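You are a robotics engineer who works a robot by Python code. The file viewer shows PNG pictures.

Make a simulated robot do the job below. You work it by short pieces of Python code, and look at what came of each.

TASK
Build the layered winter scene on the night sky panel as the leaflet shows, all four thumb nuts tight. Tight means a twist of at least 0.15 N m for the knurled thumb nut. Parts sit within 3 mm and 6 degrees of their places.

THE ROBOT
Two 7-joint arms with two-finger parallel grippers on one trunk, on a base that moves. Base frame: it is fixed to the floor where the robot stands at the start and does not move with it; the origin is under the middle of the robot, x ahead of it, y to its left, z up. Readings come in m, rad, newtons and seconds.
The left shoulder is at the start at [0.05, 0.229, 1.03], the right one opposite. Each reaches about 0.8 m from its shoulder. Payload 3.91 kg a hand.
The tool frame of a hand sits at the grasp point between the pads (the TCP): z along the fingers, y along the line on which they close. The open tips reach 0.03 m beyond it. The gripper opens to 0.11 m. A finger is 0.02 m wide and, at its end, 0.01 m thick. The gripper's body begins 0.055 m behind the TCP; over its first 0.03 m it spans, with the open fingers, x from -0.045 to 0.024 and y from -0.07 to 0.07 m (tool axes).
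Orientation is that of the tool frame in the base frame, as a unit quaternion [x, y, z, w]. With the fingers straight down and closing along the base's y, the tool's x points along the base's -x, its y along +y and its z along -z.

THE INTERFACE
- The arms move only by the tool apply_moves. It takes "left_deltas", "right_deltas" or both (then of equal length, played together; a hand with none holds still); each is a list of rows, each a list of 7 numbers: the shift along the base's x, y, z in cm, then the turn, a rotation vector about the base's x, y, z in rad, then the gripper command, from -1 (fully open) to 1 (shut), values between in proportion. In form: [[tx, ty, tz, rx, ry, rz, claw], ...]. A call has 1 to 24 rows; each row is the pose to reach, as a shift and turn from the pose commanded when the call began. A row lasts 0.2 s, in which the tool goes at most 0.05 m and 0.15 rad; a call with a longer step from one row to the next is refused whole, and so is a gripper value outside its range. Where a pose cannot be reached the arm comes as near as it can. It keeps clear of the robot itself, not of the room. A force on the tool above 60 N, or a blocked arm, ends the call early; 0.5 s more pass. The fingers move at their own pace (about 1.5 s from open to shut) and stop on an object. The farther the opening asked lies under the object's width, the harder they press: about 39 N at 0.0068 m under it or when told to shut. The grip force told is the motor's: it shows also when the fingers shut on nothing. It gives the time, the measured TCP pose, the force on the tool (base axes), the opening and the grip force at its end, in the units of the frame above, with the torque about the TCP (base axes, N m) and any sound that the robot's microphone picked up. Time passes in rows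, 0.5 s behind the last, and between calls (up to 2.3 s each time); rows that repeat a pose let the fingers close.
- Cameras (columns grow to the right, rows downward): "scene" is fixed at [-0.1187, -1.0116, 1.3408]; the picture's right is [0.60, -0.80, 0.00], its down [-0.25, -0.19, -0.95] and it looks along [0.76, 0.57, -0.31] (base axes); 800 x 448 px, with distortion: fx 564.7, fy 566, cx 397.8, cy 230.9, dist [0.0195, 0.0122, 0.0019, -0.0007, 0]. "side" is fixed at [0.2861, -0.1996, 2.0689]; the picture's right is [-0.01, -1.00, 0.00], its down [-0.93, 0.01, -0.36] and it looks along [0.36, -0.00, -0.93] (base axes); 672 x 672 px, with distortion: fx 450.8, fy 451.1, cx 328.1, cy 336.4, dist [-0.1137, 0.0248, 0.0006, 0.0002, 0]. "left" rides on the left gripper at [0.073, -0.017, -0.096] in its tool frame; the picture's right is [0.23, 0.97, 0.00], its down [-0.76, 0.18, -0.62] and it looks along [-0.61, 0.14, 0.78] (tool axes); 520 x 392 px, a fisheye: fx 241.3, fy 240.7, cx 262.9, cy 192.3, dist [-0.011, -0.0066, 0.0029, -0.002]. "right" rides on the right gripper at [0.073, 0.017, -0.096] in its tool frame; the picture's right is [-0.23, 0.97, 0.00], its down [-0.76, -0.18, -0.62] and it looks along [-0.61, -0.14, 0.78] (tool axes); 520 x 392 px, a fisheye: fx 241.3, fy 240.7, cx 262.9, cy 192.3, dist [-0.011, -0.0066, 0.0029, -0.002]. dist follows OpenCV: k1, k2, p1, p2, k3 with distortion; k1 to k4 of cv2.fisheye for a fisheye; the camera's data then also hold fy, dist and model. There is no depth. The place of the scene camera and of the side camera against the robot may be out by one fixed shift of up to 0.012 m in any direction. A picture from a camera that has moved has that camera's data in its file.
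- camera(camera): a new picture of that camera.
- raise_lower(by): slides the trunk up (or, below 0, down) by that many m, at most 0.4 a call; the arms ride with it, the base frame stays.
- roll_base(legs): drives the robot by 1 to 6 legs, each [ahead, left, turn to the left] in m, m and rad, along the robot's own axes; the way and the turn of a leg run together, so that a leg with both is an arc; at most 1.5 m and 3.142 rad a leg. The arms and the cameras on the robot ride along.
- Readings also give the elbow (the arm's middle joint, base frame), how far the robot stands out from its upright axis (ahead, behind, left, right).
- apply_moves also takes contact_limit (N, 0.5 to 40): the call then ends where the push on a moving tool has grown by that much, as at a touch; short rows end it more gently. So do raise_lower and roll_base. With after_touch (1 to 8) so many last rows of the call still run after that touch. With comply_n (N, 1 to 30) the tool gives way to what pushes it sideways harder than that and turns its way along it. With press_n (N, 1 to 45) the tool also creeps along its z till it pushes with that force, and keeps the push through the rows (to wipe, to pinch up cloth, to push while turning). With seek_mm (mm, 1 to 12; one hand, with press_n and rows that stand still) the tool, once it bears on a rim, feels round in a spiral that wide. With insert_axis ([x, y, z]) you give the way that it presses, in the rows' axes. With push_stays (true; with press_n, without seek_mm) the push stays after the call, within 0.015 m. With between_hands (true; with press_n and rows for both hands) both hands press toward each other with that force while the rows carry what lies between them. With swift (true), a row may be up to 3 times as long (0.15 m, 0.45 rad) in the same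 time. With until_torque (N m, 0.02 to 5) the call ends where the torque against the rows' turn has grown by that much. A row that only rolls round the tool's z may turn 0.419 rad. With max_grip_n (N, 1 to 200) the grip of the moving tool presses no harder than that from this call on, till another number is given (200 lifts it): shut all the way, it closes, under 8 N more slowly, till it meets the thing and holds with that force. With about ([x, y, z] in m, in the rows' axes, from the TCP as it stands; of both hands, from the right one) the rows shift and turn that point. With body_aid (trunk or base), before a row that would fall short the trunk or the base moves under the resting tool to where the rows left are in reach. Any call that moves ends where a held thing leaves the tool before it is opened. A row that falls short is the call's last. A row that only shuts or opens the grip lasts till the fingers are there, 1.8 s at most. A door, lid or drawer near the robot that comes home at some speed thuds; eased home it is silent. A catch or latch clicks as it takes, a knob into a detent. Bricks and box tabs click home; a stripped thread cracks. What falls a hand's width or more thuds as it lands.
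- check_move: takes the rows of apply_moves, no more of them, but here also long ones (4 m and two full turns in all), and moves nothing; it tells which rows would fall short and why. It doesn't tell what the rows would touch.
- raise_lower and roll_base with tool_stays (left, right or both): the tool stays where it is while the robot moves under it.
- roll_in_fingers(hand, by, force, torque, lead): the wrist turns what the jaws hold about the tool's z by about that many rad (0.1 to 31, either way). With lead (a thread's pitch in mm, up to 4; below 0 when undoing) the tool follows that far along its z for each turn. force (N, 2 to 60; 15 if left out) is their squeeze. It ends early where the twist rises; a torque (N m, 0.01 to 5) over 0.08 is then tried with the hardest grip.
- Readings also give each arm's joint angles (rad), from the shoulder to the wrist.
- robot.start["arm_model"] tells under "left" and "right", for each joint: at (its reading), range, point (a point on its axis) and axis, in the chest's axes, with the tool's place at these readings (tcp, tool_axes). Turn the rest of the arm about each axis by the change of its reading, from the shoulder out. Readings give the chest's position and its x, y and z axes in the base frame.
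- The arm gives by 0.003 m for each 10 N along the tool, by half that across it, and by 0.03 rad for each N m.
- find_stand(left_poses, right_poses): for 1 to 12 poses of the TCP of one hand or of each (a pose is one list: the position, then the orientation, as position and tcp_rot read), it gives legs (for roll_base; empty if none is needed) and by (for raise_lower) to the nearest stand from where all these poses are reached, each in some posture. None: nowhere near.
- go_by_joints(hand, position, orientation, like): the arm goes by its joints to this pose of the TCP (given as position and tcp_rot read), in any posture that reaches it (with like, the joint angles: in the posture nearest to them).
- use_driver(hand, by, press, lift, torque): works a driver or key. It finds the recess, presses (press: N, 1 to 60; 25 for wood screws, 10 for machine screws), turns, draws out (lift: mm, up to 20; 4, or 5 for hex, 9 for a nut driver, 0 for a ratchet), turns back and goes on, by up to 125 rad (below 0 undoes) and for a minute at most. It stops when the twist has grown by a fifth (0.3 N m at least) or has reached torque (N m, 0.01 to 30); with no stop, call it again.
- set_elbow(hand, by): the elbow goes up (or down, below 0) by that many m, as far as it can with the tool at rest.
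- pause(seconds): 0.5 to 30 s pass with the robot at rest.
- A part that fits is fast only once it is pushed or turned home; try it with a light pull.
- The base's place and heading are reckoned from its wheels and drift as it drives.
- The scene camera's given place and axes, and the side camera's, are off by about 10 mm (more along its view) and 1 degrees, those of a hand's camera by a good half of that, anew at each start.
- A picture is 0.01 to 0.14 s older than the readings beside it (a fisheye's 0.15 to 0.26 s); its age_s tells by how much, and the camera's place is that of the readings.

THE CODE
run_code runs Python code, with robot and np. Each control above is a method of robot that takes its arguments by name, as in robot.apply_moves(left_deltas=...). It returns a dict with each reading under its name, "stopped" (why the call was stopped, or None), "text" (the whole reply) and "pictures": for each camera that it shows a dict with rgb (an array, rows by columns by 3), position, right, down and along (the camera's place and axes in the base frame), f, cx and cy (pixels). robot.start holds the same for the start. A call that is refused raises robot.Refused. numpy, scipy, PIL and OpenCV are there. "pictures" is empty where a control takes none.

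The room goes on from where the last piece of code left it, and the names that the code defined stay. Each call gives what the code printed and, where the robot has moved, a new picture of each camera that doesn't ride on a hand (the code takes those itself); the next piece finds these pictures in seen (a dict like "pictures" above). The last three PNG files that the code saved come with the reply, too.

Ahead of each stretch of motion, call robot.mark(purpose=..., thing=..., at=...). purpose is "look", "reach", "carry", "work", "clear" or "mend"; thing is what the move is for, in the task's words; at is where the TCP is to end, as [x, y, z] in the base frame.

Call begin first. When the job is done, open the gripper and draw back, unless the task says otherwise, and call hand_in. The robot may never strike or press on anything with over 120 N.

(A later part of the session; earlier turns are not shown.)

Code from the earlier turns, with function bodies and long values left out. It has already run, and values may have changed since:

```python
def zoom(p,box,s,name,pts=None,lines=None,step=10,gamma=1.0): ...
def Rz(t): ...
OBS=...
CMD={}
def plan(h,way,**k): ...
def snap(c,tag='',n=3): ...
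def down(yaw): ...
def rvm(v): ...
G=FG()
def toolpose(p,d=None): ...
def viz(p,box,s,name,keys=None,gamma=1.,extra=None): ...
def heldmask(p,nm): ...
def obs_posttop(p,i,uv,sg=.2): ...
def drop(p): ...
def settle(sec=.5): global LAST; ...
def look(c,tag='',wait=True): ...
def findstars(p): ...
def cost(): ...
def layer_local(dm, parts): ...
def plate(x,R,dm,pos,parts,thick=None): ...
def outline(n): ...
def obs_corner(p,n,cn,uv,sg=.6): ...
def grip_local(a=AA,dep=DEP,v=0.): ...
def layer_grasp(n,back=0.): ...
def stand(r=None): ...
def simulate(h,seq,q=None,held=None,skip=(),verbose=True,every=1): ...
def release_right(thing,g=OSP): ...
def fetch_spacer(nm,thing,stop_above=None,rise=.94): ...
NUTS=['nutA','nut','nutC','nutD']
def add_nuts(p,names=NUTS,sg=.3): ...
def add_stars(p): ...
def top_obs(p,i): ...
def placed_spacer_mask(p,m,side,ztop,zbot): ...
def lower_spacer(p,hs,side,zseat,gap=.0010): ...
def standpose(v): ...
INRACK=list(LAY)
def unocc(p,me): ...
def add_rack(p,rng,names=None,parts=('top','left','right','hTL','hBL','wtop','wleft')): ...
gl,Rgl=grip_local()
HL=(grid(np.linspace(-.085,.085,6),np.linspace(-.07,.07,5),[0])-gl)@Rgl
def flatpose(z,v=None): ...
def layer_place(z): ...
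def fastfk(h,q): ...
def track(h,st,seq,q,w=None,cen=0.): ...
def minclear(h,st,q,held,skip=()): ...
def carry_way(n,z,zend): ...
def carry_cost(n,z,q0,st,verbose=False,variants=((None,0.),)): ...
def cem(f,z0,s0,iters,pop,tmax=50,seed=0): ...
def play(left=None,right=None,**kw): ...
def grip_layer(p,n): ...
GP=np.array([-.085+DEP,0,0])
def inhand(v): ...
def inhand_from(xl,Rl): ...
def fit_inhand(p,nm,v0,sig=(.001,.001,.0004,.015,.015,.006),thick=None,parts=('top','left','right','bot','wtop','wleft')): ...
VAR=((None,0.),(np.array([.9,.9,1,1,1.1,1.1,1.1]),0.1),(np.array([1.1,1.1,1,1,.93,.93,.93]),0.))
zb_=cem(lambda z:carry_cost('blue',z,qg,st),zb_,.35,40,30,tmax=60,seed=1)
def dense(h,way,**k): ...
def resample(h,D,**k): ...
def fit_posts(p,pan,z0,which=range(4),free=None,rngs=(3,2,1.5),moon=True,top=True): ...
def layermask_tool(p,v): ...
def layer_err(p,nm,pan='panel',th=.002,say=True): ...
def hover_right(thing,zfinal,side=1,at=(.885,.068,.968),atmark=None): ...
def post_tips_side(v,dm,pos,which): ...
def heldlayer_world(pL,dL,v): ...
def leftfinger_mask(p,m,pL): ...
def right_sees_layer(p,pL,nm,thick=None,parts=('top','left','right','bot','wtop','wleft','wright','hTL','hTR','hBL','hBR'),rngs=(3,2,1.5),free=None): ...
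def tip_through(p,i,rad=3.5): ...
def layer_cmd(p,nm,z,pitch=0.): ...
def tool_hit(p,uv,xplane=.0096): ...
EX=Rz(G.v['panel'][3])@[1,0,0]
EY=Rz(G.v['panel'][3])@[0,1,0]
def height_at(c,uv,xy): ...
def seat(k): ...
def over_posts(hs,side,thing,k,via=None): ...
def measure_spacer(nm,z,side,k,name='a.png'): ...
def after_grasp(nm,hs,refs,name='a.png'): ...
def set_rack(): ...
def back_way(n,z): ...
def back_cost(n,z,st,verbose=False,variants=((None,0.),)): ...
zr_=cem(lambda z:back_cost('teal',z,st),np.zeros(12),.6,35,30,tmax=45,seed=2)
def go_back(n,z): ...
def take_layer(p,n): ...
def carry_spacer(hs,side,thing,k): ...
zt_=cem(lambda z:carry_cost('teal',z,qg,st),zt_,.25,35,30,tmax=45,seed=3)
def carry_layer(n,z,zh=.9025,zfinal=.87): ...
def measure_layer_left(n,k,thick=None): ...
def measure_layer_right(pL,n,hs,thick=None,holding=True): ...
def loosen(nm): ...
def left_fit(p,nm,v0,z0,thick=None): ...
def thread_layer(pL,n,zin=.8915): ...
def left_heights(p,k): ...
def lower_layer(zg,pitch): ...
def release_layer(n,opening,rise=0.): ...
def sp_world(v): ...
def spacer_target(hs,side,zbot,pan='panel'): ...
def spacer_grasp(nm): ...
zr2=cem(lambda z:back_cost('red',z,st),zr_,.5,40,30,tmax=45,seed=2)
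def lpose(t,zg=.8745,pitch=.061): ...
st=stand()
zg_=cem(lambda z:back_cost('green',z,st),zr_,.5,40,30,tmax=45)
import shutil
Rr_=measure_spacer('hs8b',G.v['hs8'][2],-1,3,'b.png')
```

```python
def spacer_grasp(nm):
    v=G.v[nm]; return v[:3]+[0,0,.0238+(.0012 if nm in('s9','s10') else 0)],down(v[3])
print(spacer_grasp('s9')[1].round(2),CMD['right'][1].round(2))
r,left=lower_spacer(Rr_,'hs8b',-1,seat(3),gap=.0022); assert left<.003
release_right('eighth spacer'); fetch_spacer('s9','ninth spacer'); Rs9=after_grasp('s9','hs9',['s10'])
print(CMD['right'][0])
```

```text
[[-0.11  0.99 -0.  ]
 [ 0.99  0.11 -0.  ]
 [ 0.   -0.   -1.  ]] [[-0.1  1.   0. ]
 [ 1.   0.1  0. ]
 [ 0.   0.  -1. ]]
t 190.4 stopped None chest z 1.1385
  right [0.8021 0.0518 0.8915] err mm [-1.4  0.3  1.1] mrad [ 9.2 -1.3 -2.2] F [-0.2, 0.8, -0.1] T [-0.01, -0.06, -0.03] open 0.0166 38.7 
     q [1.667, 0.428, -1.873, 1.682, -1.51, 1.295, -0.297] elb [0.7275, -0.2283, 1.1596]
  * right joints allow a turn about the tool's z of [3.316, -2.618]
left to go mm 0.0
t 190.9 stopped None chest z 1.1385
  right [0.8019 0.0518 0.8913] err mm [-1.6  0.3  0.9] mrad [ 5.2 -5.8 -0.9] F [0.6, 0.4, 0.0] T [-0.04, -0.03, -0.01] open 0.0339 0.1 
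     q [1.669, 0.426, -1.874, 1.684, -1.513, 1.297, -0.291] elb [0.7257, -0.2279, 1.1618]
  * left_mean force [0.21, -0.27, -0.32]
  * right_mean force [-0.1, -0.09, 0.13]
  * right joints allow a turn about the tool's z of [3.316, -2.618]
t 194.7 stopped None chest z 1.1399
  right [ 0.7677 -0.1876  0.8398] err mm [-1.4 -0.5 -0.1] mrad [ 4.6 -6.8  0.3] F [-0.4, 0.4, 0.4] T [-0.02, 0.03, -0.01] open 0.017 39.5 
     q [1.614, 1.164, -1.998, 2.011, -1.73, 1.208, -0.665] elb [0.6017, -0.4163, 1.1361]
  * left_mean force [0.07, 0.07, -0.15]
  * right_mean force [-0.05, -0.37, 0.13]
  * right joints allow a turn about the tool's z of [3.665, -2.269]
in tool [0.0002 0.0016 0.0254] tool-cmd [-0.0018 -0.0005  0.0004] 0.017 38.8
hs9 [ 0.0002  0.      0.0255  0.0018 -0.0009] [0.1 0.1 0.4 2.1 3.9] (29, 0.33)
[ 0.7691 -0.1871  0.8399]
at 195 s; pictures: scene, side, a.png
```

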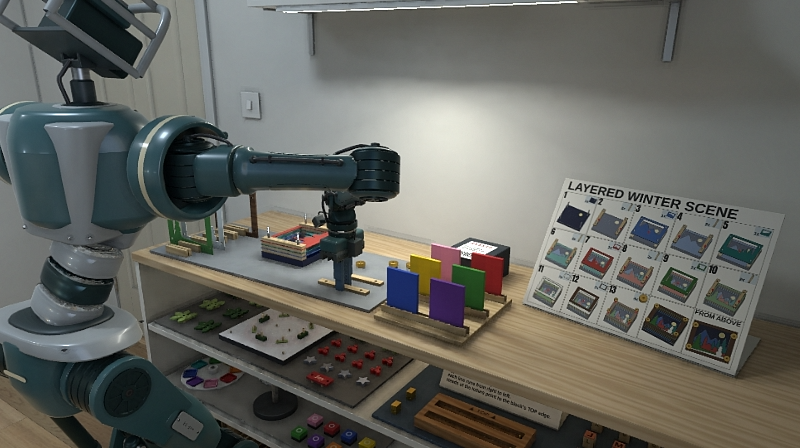

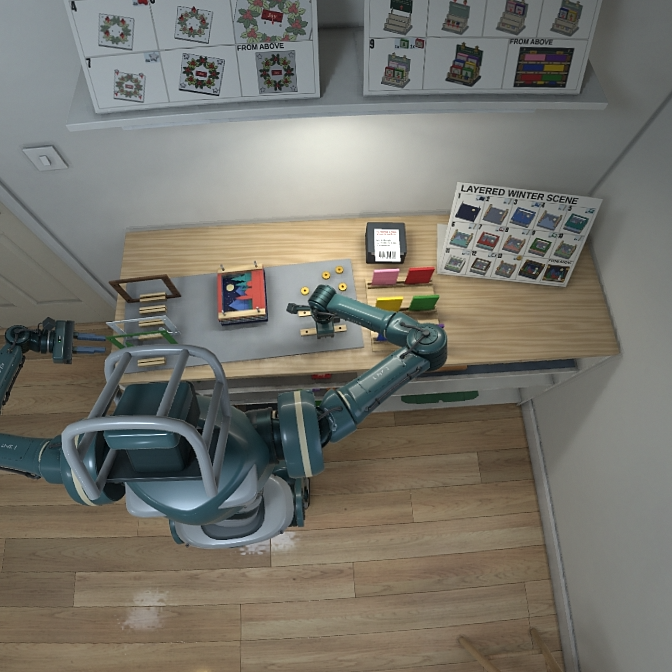

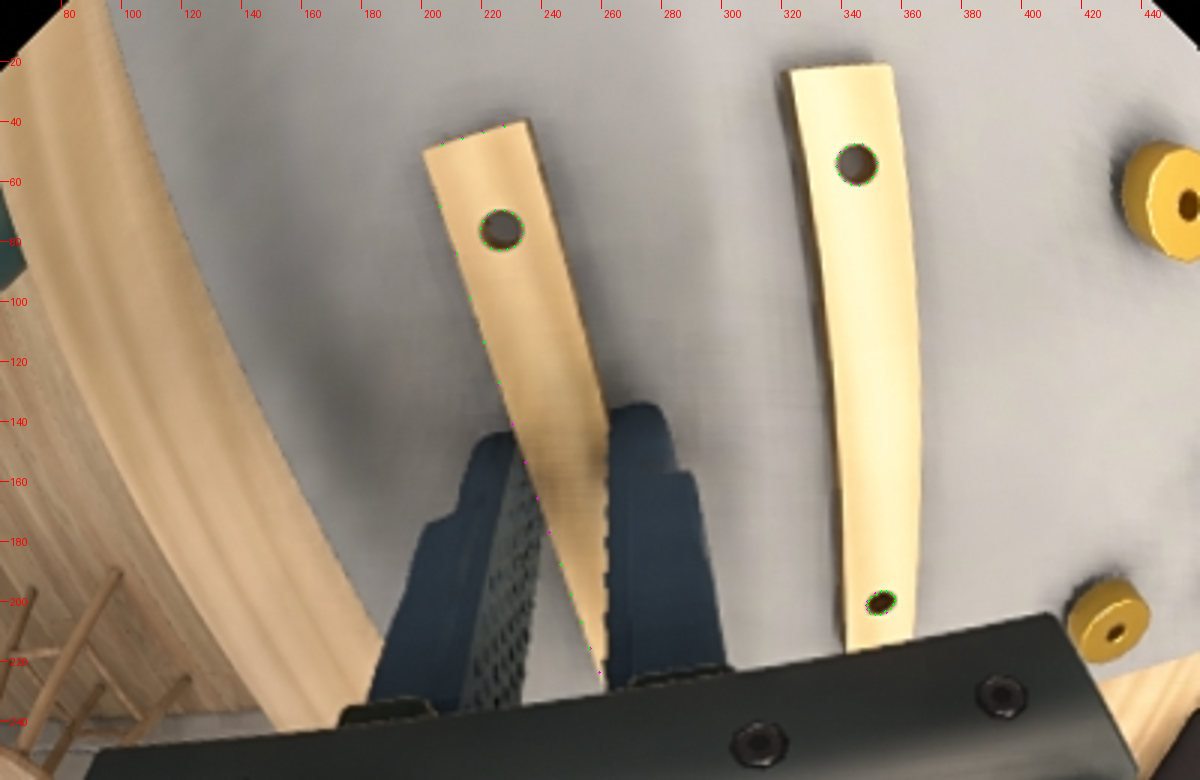

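```python
OBS['rhand']=(np.array([.77,-.16,1.0]),Rz(.11),np.array([.08,.09,.15]))
Lp=look('left','before green',wait=False)
for rng in(3,2,1.5):
    add_rack(Lp,rng); G.solve(free=[Lp['pn']]+(['L'+k for k in INRACK] if rng<3 else []),it=3)
x,R=toolpose(Lp); xl,Rl=standpose(G.v['Lgreen']); e=R.T@(xl+Rl@[-.085,0,0]-x); print('edge middle in tool',e,'normal',R.T@Rl[:,2],'tool-cmd',x-CMD['left'][0]); assert abs(e[1])<.003
robot.mark(purpose='reach',thing='green layer',at=[float(v) for v in layer_grasp('green')[0]])
q=take_layer(Lp,'green')
viz(q,(20,0,500,260),2.5,'a.png',gamma=.8)
st=stand(); qg=np.array(LAST['left_joint angles'])
print(carry_cost('green',zb_,qg,st,True),carry_cost('green',zt_,qg,st,True))
zgr=cem(lambda z:carry_cost('green',z,qg,st),zt_,.35,40,30,tmax=45)
carry_cost('green',zgr,qg,st,True,VAR); print(zgr.round(2))
(xg,Rg),way=carry_way('green',zgr,.9025); seq=plan('left',way); _=simulate('left',seq,None,HL,every=2)
```

```text
edge middle in tool [-0.0066 -0.0002  0.0591] normal [ 0.0041  1.     -0.0055] tool-cmd [-0.0005 -0.0008  0.0006]
t 197.1 stopped None chest z 1.1399
  left [0.7011 0.4209 0.892 ] err mm [-1.  -0.3  0.8] mrad [4.9 1.1 6.3] F [0.4, 0.4, 0.3] T [0.01, 0.0, -0.06] open 0.0007 38.4 
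     q [0.981, 1.312, -1.347, 1.555, -0.572, 1.218, -1.785] elb [0.4026, 0.5946, 1.0874]
  * left_mean force [-0.23, -0.03, 0.05]
  * right_mean force [0.06, -0.14, 0.06]
  * left joints allow a turn about the tool's z of [1.222, -4.887]
[-0.57, -0.08, -0.15] [-0.03, 0.03, -0.08] 0.0007 38.0
in hand from rack [ 0.0006 -0.      0.0002  0.0059 -0.0004  0.0042] [('Lwhite', (17, 1.22)), ('Lbrown', (28, 0.44))]
rows 23 L 0.641 rot 2.15 clear 0.017 marg 0.19 elbow [0.51  0.422 0.9  ] dq 0.22 [ 0.6   0.41 -1.42  1.95 -0.88 -0.9  -0.07]
rows 24 L 0.651 rot 2.19 clear -0.005 marg 0.22 elbow [0.364 0.305 0.83 ] dq 0.17 [-0.03  0.08 -0.75  1.95 -0.6  -0.37 -0.96]
9.51298463537696 16.601428941126862
iters 40 best 7.895491493746384 sg 0.06026414700233202
rows 23 L 0.609 rot 2.1 clear 0.016 marg 0.19 elbow [0.462 0.4   0.867] dq 0.17 [ 0.38  0.36 -1.19  1.95 -0.89 -0.73 -0.26]
rows 23 L 0.609 rot 2.1 clear 0.016 marg 0.19 elbow [0.486 0.413 0.882] dq 0.17 [ 0.48  0.39 -1.3   1.95 -0.89 -0.81 -0.16]
rows 23 L 0.609 rot 2.1 clear 0.016 marg 0.19 elbow [0.443 0.387 0.856] dq 0.17 [ 0.29  0.32 -1.1   1.95 -0.88 -0.66 -0.35]
[ 0.05 -0.71  0.37 -0.11  0.21  0.01  0.54 -2.26 -0.55 -1.01  0.79  0.91]
0 [0.702 0.421 0.909] [ 1.01  1.33 -1.33  1.57 -0.57  1.24 -1.75] 0.0 [0.4  0.6  1.09] [(-0.013, 'fing', 'rack'), (-0.004, 'held', 'rack')]
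2 [0.702 0.421 0.982] [ 1.13  1.39 -1.27  1.66 -0.57  1.31 -1.58] 0.0 [0.39 0.6  1.11] [(-0.004, 'held', 'rack'), (0.014, 'fing', 'rack')]
4 [0.704 0.407 1.052] [ 1.24  1.41 -1.2   1.72 -0.54  1.34 -1.36] 0.0 [0.38 0.6  1.12] [(0.019, 'held', 'rack'), (0.084, 'fing', 'rack')]
6 [0.712 0.358 1.07 ] [ 1.23  1.4  -1.21  1.84 -0.45  1.14 -1.14] 0.0 [0.39 0.6  1.12] [(0.042, 'held', 'rack'), (0.089, 'body', 'rack')]
8 [0.721 0.31  1.085] [ 1.22  1.37 -1.22  1.98 -0.38  0.89 -0.94] 0.0 [0.39 0.6  1.12] [(0.065, 'held', 'rack'), (0.082, 'body', 'rack')]
10 [0.73  0.266 1.089] [ 1.2   1.33 -1.25  2.1  -0.34  0.59 -0.8 ] 0.0 [0.41 0.6  1.11] [(0.072, 'body', 'rack'), (0.081, 'held', 'rack')]
12 [0.739 0.225 1.082] [ 1.14  1.25 -1.28  2.21 -0.28  0.27 -0.72] 0.0 [0.43 0.59 1.1 ] [(0.055, 'body', 'rack'), (0.087, 'wrist', 'rack')]
14 [0.749 0.187 1.069] [ 1.01  1.11 -1.24  2.29 -0.23 -0.07 -0.72] 0.0 [0.45 0.58 1.06] [(0.036, 'body', 'rack'), (0.069, 'wrist', 'rack')]
16 [0.758 0.149 1.055] [ 0.87  0.91 -1.19  2.32 -0.25 -0.4  -0.68] 0.0 [0.49 0.55 1.01] [(0.037, 'body', 'rack'), (0.057, 'wrist', 'rack')]
18 [0.768 0.11  1.041] [ 0.75  0.66 -1.17  2.3  -0.32 -0.69 -0.64] 0.0 [0.51 0.49 0.96] [(0.041, 'body', 'rack'), (0.059, 'wrist', 'rack')]
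20 [0.777 0.073 1.021] [ 0.63  0.41 -1.16  2.21 -0.45 -0.91 -0.58] 0.0 [0.52 0.42 0.91] [(0.039, 'cam', 'rack'), (0.053, 'held', 'rhand')]
22 [0.777 0.061 0.955] [ 0.47  0.35 -1.18  2.08 -0.68 -0.84 -0.42] 0.0 [0.49 0.4  0.88] [(0.026, 'cam', 'rack'), (0.038, 'fing', 'panel')]
24 [0.777 0.062 0.902] [ 0.37  0.35 -1.18  1.95 -0.88 -0.73 -0.28] 0.0 [0.46 0.4  0.87] [(-0.013, 'fing', 'panel'), (0.008, 'held', 'panel')]
at 198 s; pictures: scene, side, a.png
```

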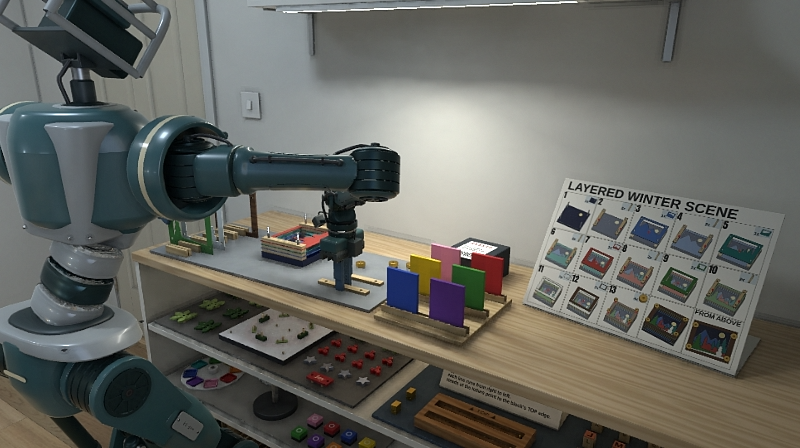

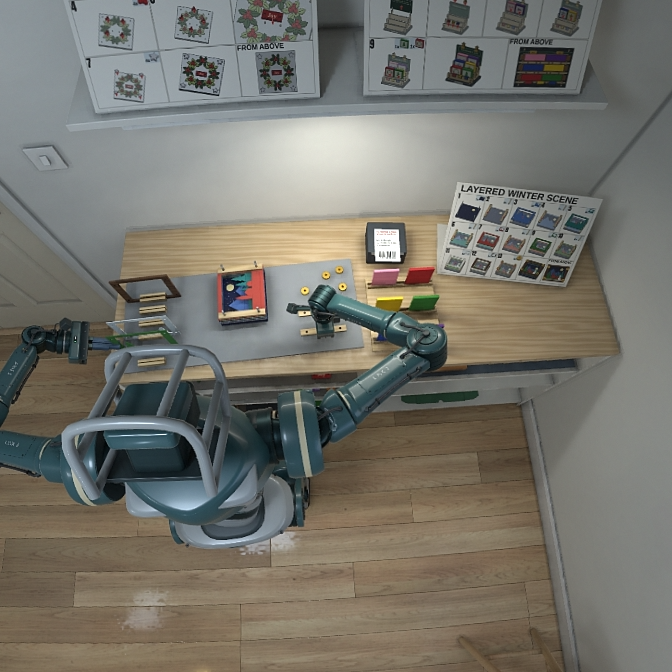

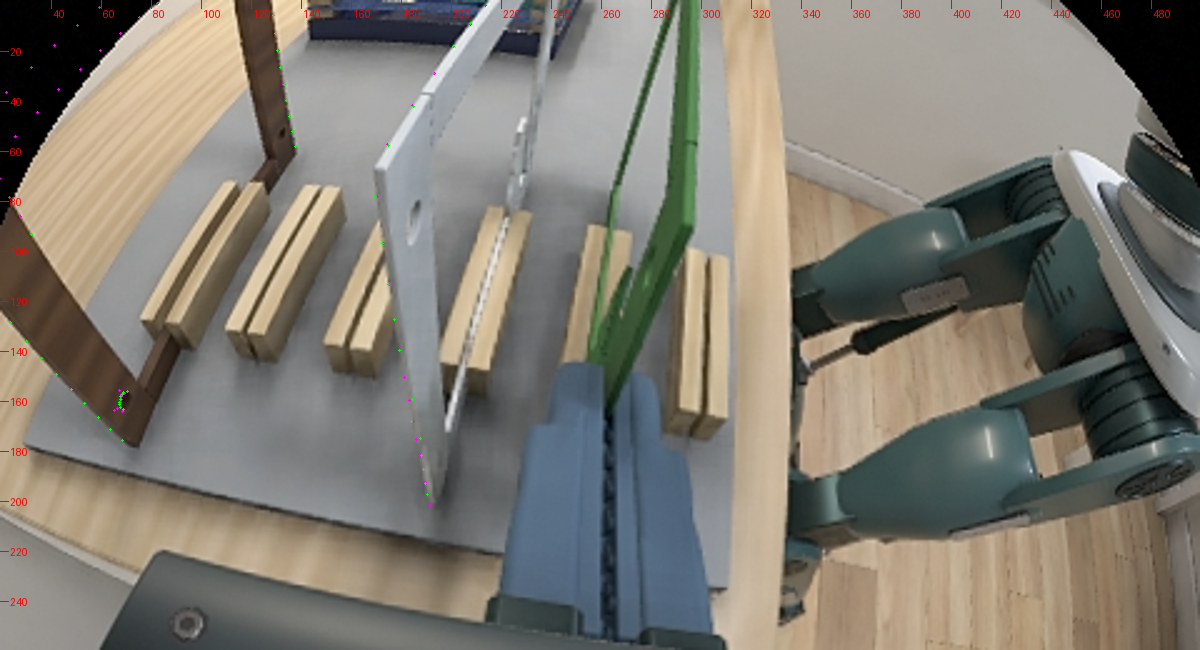

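```python
carry_layer('green',zgr,zh=.9025,zfinal=.884)
pL=measure_layer_left('green',3)
hover_right('ninth spacer onto the far posts',seat(4))
pR=measure_layer_right(pL,'green','hs9')
```

```text
t 202.2 stopped None chest z 1.1395
  left [0.7664 0.1105 1.0424] err mm [-1.2 -0.9  0.8] mrad [ 5.1  4.2 -3.2] F [0.4, 0.1, -0.8] T [0.01, 0.01, -0.01] open 0.0007 37.0 
     q [0.791, 0.679, -1.197, 2.309, -0.319, -0.703, -0.618] elb [0.5163, 0.4998, 0.9655]
  * left joints allow a turn about the tool's z of [3.665, -2.967]
model [ 0.76   0.673 -1.173  2.303 -0.324 -0.688 -0.632]
end model [ 0.41  0.37 -1.22  1.96 -0.88 -0.76 -0.24] [0.4691 0.4037 0.8707]
t 204.4 stopped None chest z 1.1412
  left [0.775  0.0609 0.9035] err mm [-1.8 -0.6  1. ] mrad [ 2.4  1.6 -0.7] F [-0.4, 0.2, 0.5] T [0.01, 0.04, 0.0] open 0.0007 38.0 
     q [0.405, 0.365, -1.216, 1.958, -0.876, -0.756, -0.246] elb [0.4676, 0.4026, 0.8707]
  * left joints allow a turn about the tool's z of [3.84, -1.571]
[-0.21, -0.02, -0.15] [-0.04, 0.03, -0.02]
hgreen [ 0.0005 -0.0001  0.      0.0024  0.002   0.0087] [0.6 0.5 0.1 1.9 1.4 6.4] (42, 0.43)
[('hgreen', (42, 0.43)), ('posts', (48, 0.59))] tool-cmd mm [-1.26 -0.44  0.88]
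hole-post mm (NL,NR,FL,FR) [[-1.0, -0.64, 7.54], [-0.57, -0.59, 7.19], [-1.07, 0.02, 7.15], [-0.63, 0.06, 6.8]]
t 207.5 stopped None chest z 1.1415
  right [0.8822 0.0694 0.9688] err mm [-2.8  1.4  0.8] mrad [ 4.4 -4.   1. ] F [-0.3, 0.7, -0.2] T [0.02, -0.04, 0.0] open 0.017 39.3 
     q [1.738, 0.295, -1.784, 1.283, -1.372, 1.454, -0.569] elb [0.7295, -0.189, 1.1832]
  * right joints allow a turn about the tool's z of [3.665, -2.443]
hs9o [ 0.0002 -0.0001  0.0255  0.002  -0.0009] [0.1 0.1 0.4 2.1 3.9] (29, 0.31)
stars 5 moon (10, 0.25) tip pred [333.6174  61.8659] seen [334.0046  61.8983]
layer (91, 0.86)
hole-post mm (NL,NR,FL,FR) [[-0.83, -0.18, 6.12], [-0.82, -0.18, 5.88], [-0.84, -0.16, 5.6], [-0.82, -0.15, 5.35]]
[0.0005 0.0003 0.     0.0016 0.0024 0.0045]
at 208 s; pictures: scene, side, b.png, a.png
```

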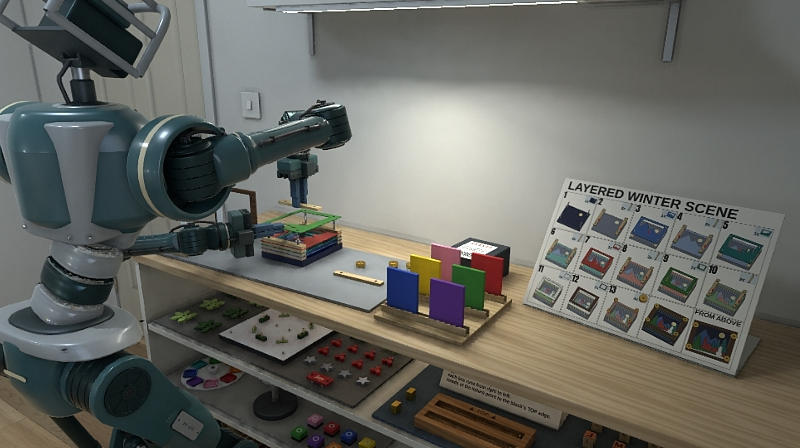

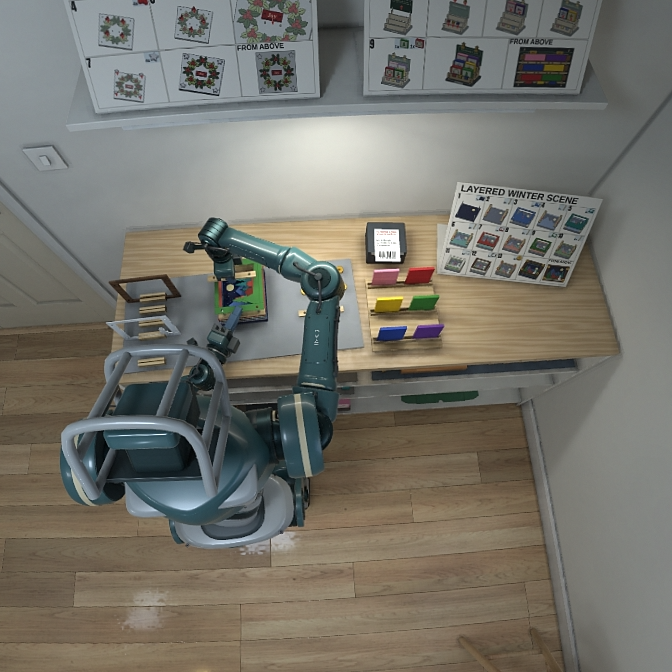

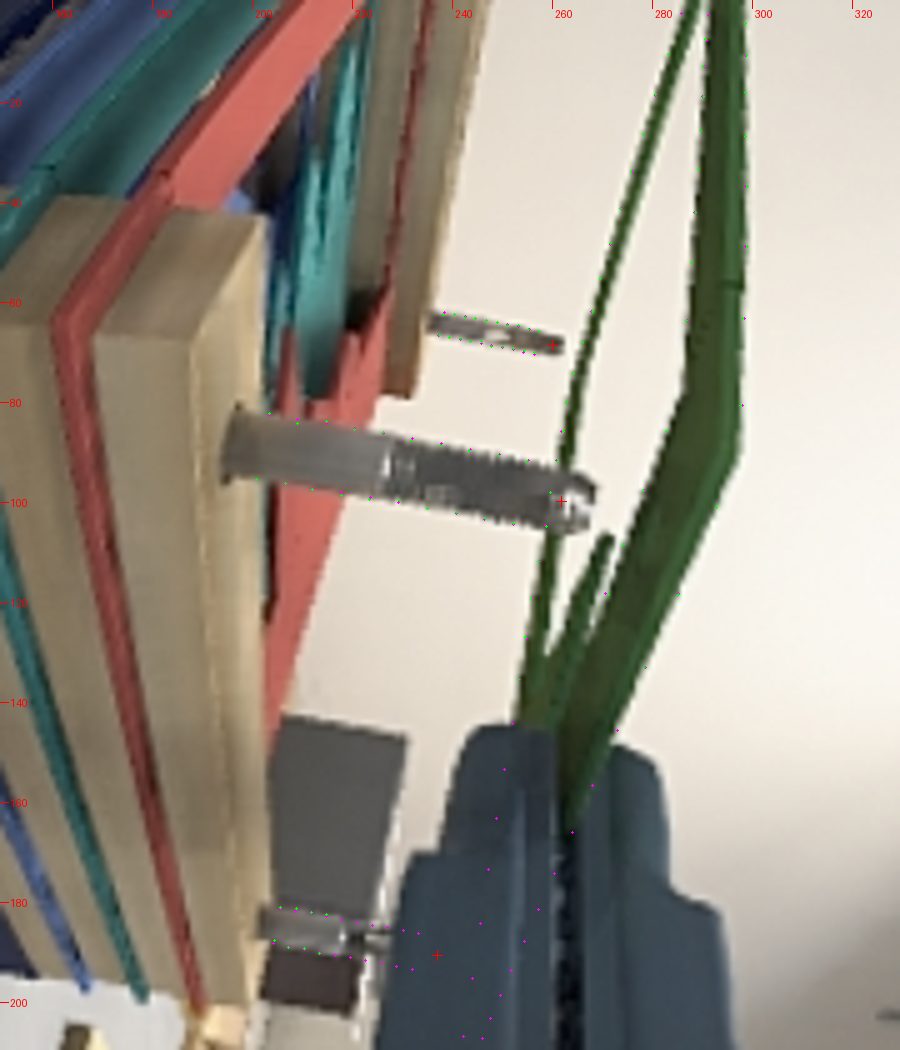

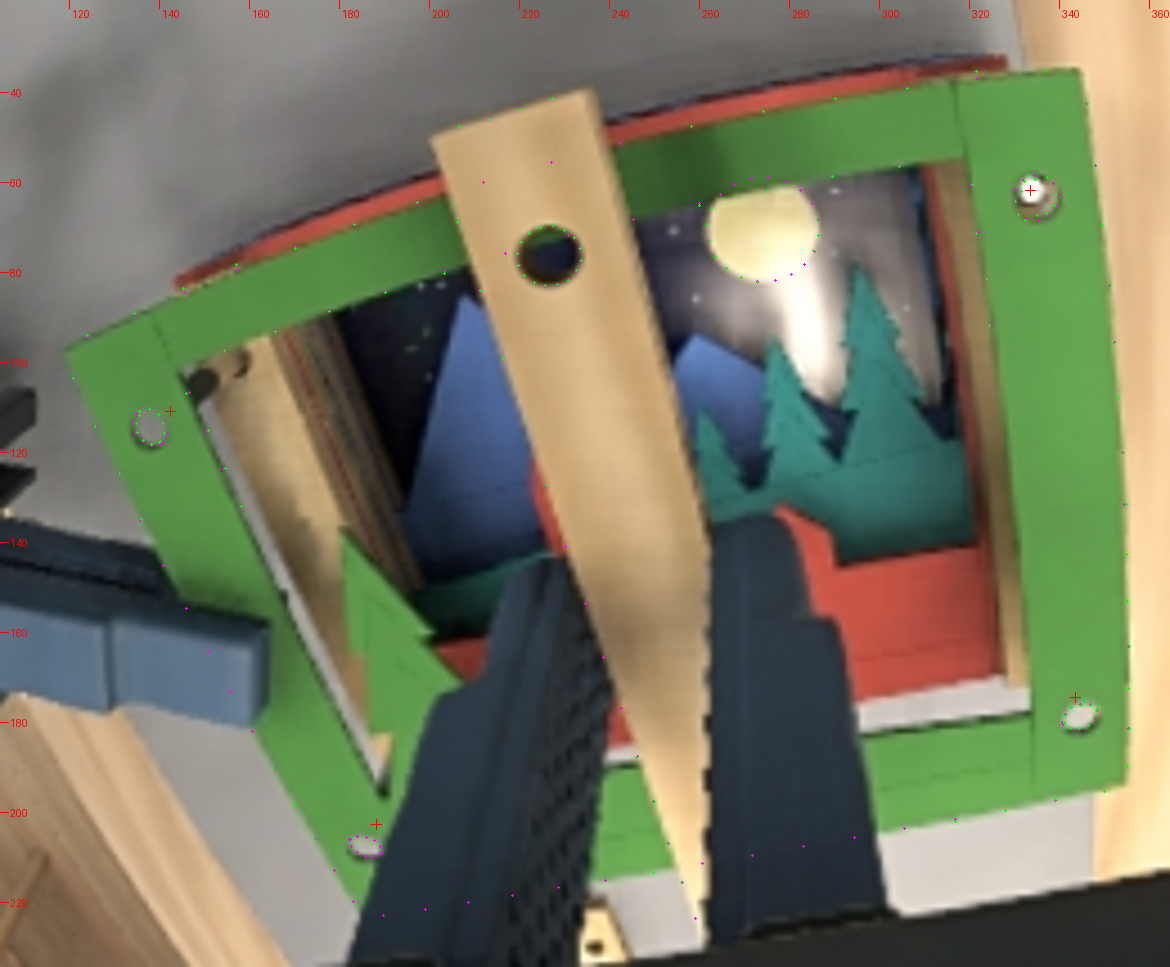

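```python
robot.mark(purpose='carry',thing='green layer onto the four posts',at=[float(v) for v in layer_place(.884)[0]])
q,w=thread_layer(pL,'green')
```

```text
[  0.8254   0.1822 -10.6257] [-2.1222 -3.7288 -0.1426]
t 209.3 stopped None chest z 1.1415
  left [0.7759 0.0611 0.8932] err mm [-1.7 -0.6  1.3] mrad [ 3.3  4.5 -3.7] F [-0.3, -1.1, 0.1] T [-0.04, 0.05, 0.03] open 0.0007 38.1 
     q [0.387, 0.363, -1.213, 1.927, -0.918, -0.731, -0.209] elb [0.464, 0.4032, 0.8688]
  * left joints allow a turn about the tool's z of [3.84, -1.571]
[-0.14, 0.2, -0.05] [0.06, 0.03, 0.04]
at 210 s; pictures: scene, side, b.png, a.png
```

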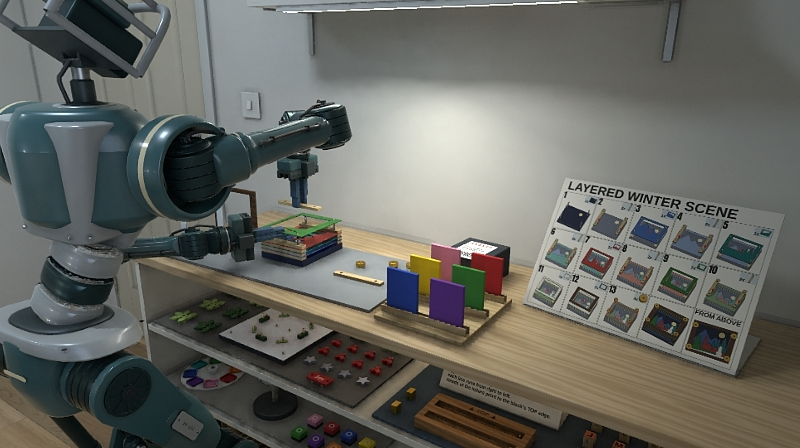

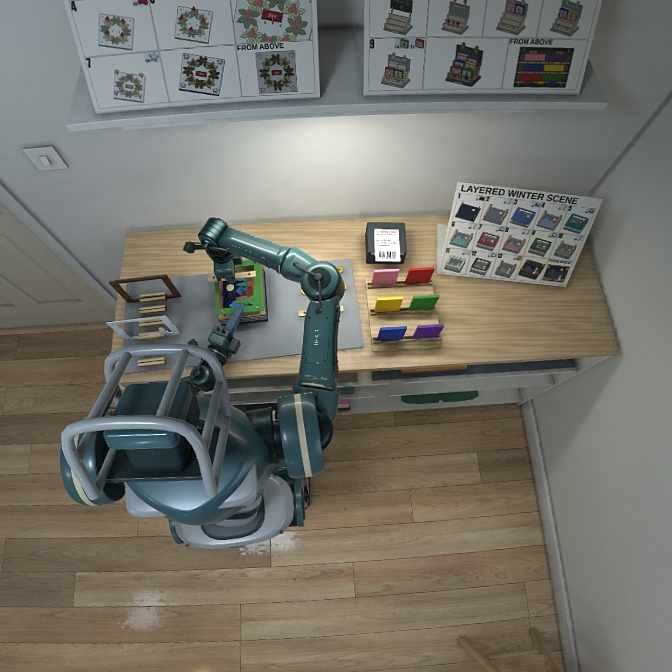

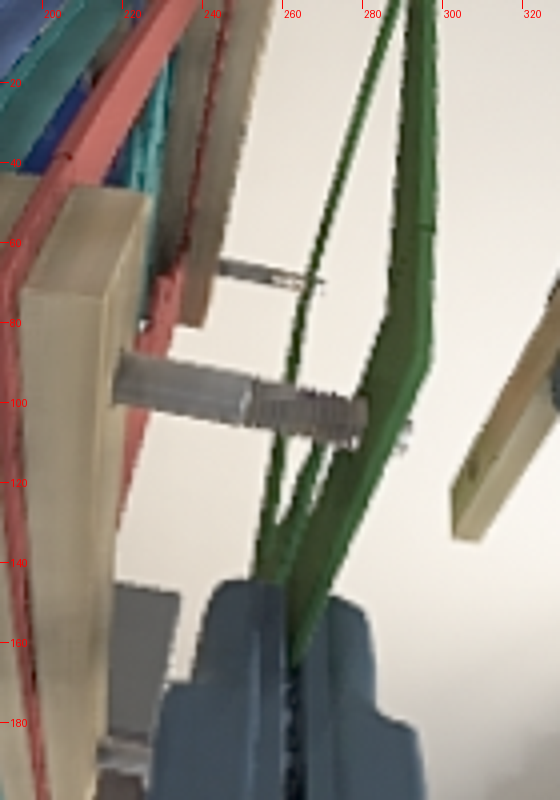

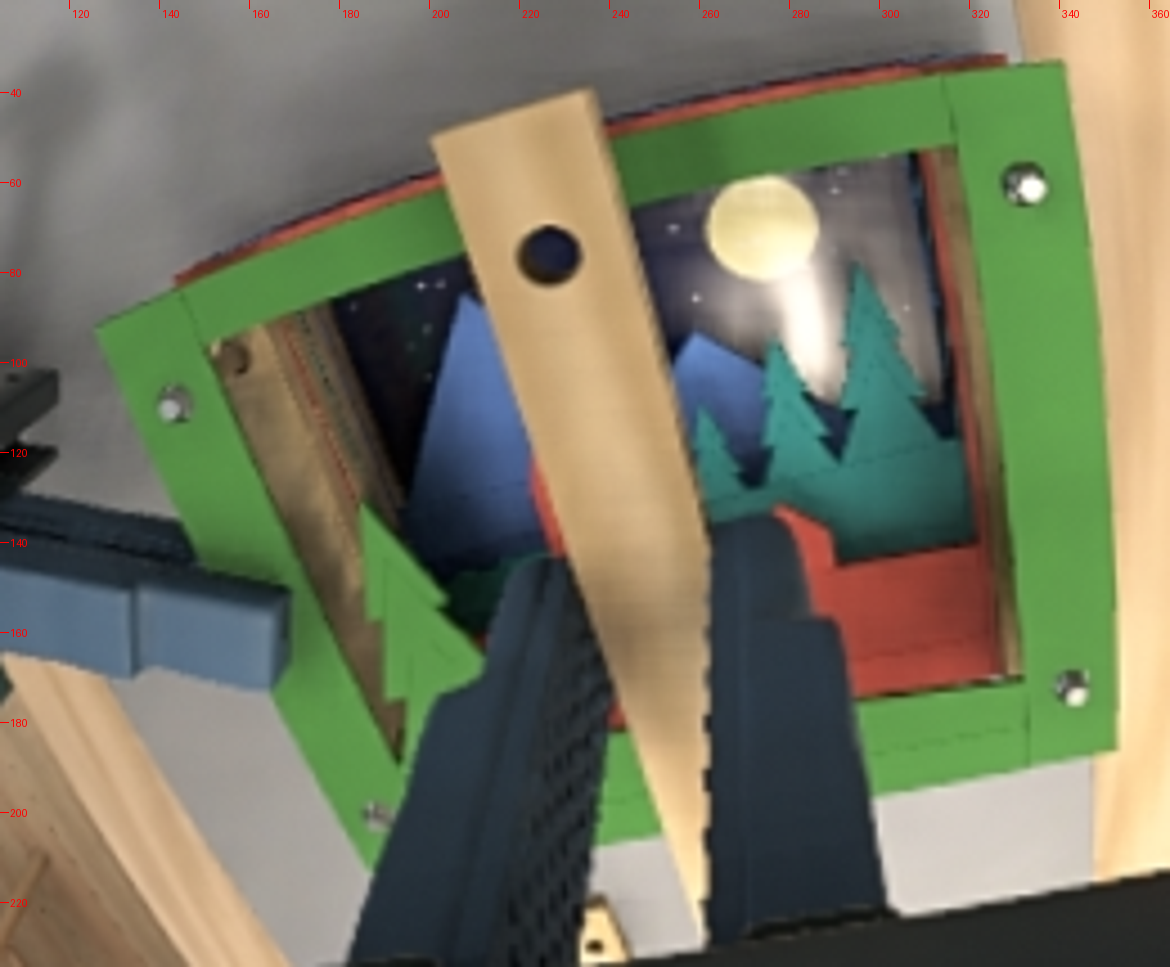

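```python
def lower_layer(zg,pitch,lim=4):
    global LLINE
    p0,R0=CMD['left']; g0=p0+R0@(Rgl.T@(GP-gl)); rows=[]
    n=max(2,int((g0[2]-zg)/.007)+1)
    def LLINE(t):
        Rr=rvm(EY*pitch*t); g=np.r_[g0[:2]+EX[:2]*.075*(1-np.cos(pitch*t)),g0[2]+(zg-g0[2])*t]; return g+Rr@(p0-g0),Rr@R0
    return play(left=[(*LLINE(t),1.) for t in np.linspace(0,1,n+1)[1:]],contact_limit=lim)
r=lower_layer(.884,.045); assert not r['stopped']
qlow=snap('left','green low')
q=release_layer('green',.008)
zoom(qlow,(190,60,330,220),6,'c.png',step=10,gamma=.6)
```

```text
t 210.6 stopped None chest z 1.1415
  left [0.7776 0.0621 0.8868] err mm [-0.1  0.4  1.7] mrad [ 2.7 -4.6 -1.8] F [0.3, -0.3, 0.1] T [0.01, 0.05, 0.01] open 0.0007 37.8 
     q [0.387, 0.363, -1.213, 1.923, -0.876, -0.737, -0.222] elb [0.464, 0.4032, 0.8688]
  * left joints allow a turn about the tool's z of [3.84, -1.571]
t 212.6 stopped None chest z 1.1415
  left [0.749  0.0576 0.8863] err mm [-1.9 -1.5  1.2] mrad [ 3.1 -2.6 -3.8] F [-0.3, 0.0, 0.4] T [-0.02, -0.01, 0.0] open 0.0075 0.0 
     q [0.33, 0.375, -1.236, 1.986, -0.922, -0.775, -0.239] elb [0.447, 0.4015, 0.8638]
  * left joints allow a turn about the tool's z of [3.84, -1.396]
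[0.13, -0.05, -0.13]
at 213 s; pictures: scene, side, a.png, b.png, c.png
```

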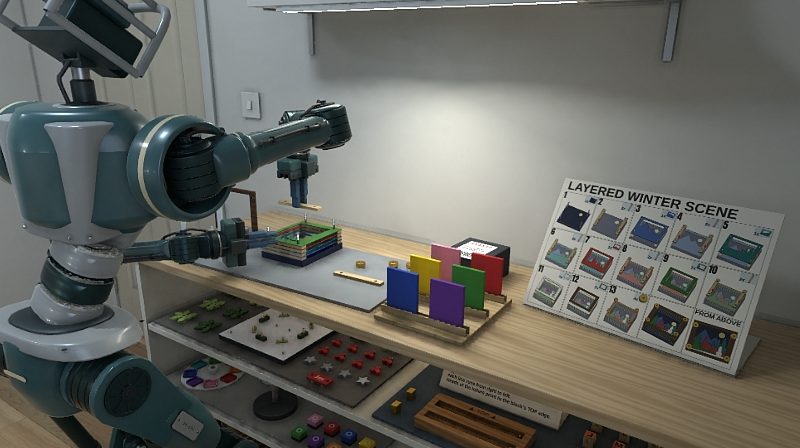

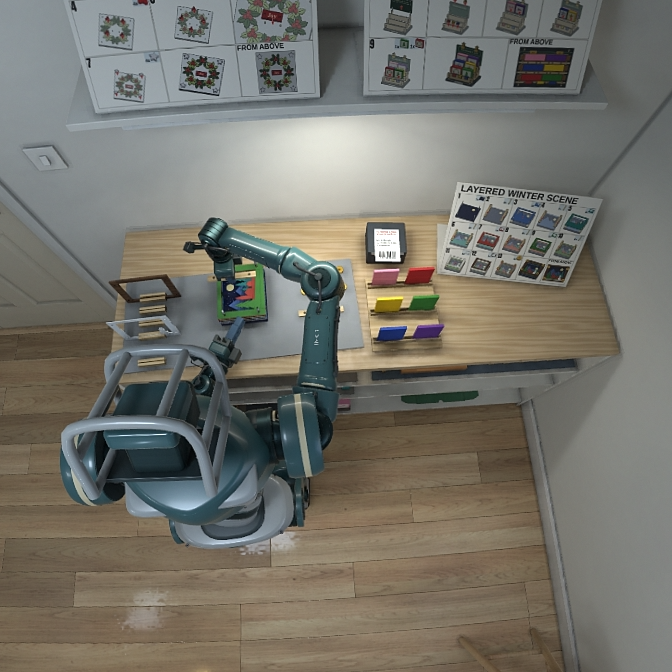

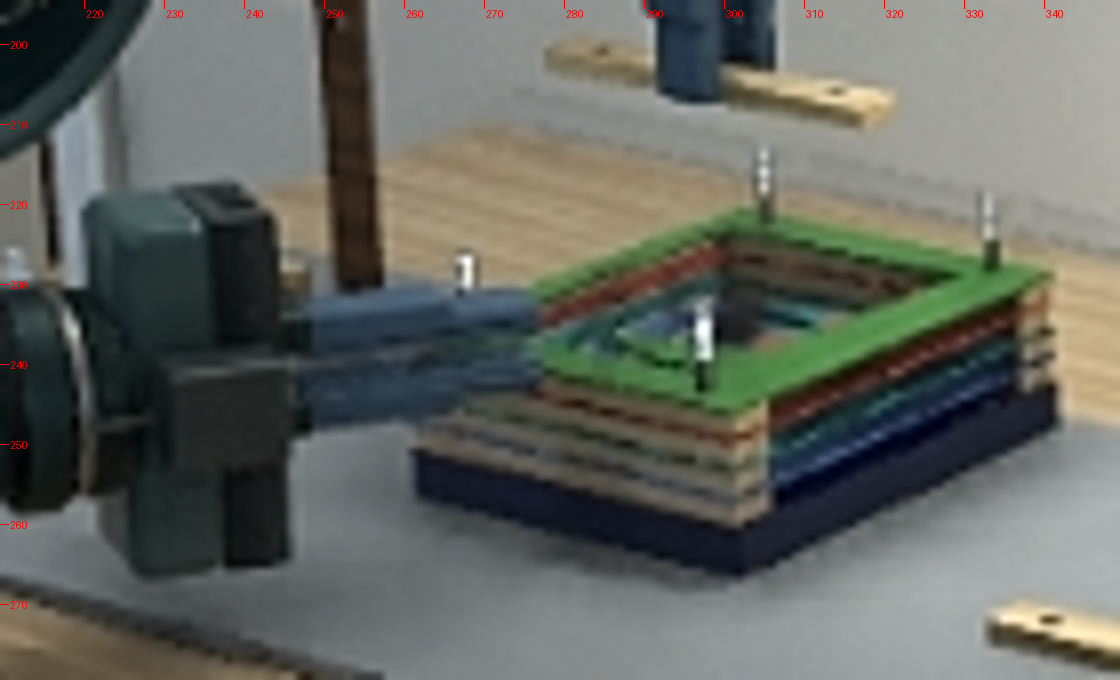

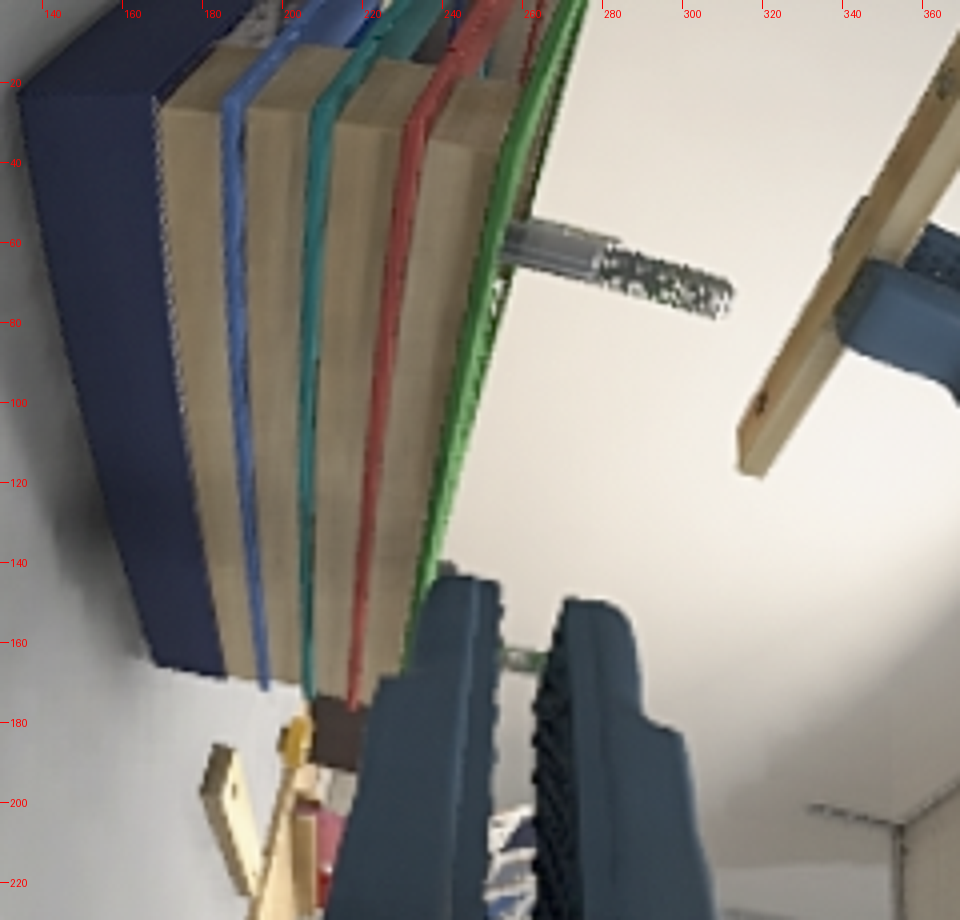

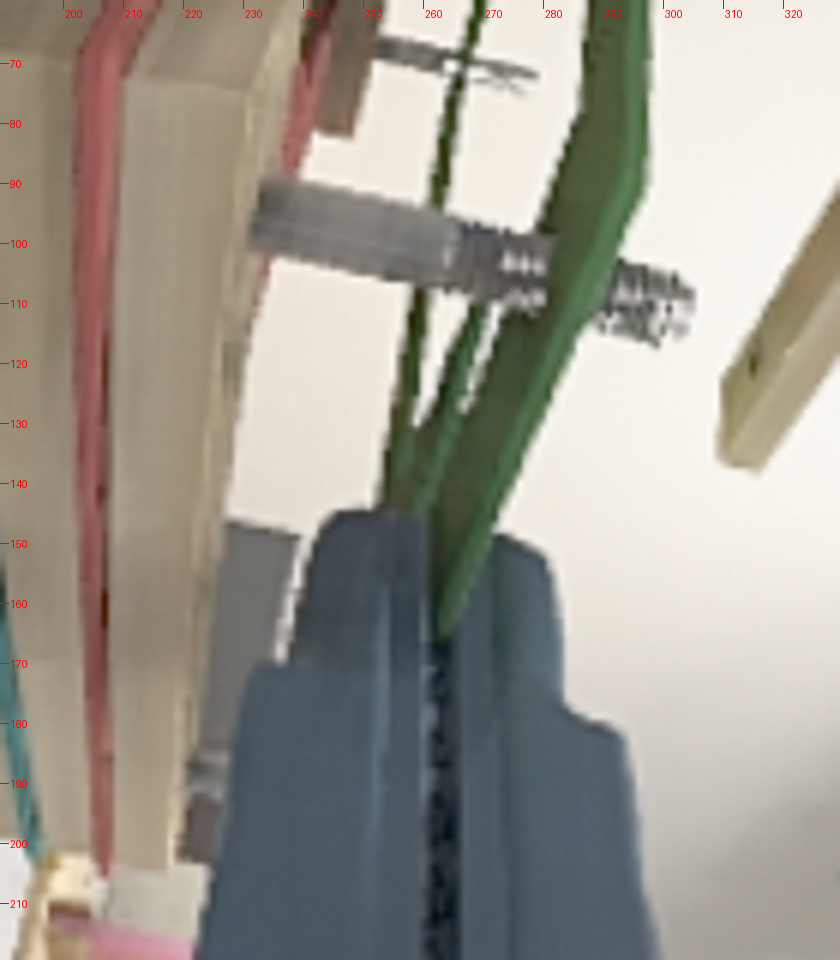

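```python
over_posts('hs9o',1,'ninth spacer onto the far posts',4)
Rr_=measure_spacer('hs9b',G.v['hs9o'][2],1,4)
```

```text
t 214.4 stopped None chest z 1.1415
  right [0.9507 0.0655 0.9329] err mm [-1.1  1.4 -0.1] mrad [ 5.9 -5.4 -1. ] F [-0.2, 0.6, -0.6] T [-0.02, 0.0, -0.02] open 0.017 38.9 
     q [1.632, 0.152, -1.791, 0.86, -1.388, 1.443, -0.838] elb [0.7322, -0.1447, 1.1559]
  * right joints allow a turn about the tool's z of [3.84, -2.094]
hs9b [ 0.0002 -0.0001  0.0255  0.0009 -0.0003] [0.1 0.1 0.4 2.1 3.9] (29, 0.62)
[('hs9b', (29, 0.62)), ('posts', (39, 0.95))] tool-cmd mm [0.15 0.74 0.27]
stars 0 sd [0.3  0.21 0.6  1.19 1.2  1.15] posts (39, 0.95)
hole-post mm [[0.29, 0.9, 4.95], [0.33, 0.9, 4.64]]
pred tip [[229.5048  73.572 ]]
at 215 s; pictures: scene, side, a.png
```

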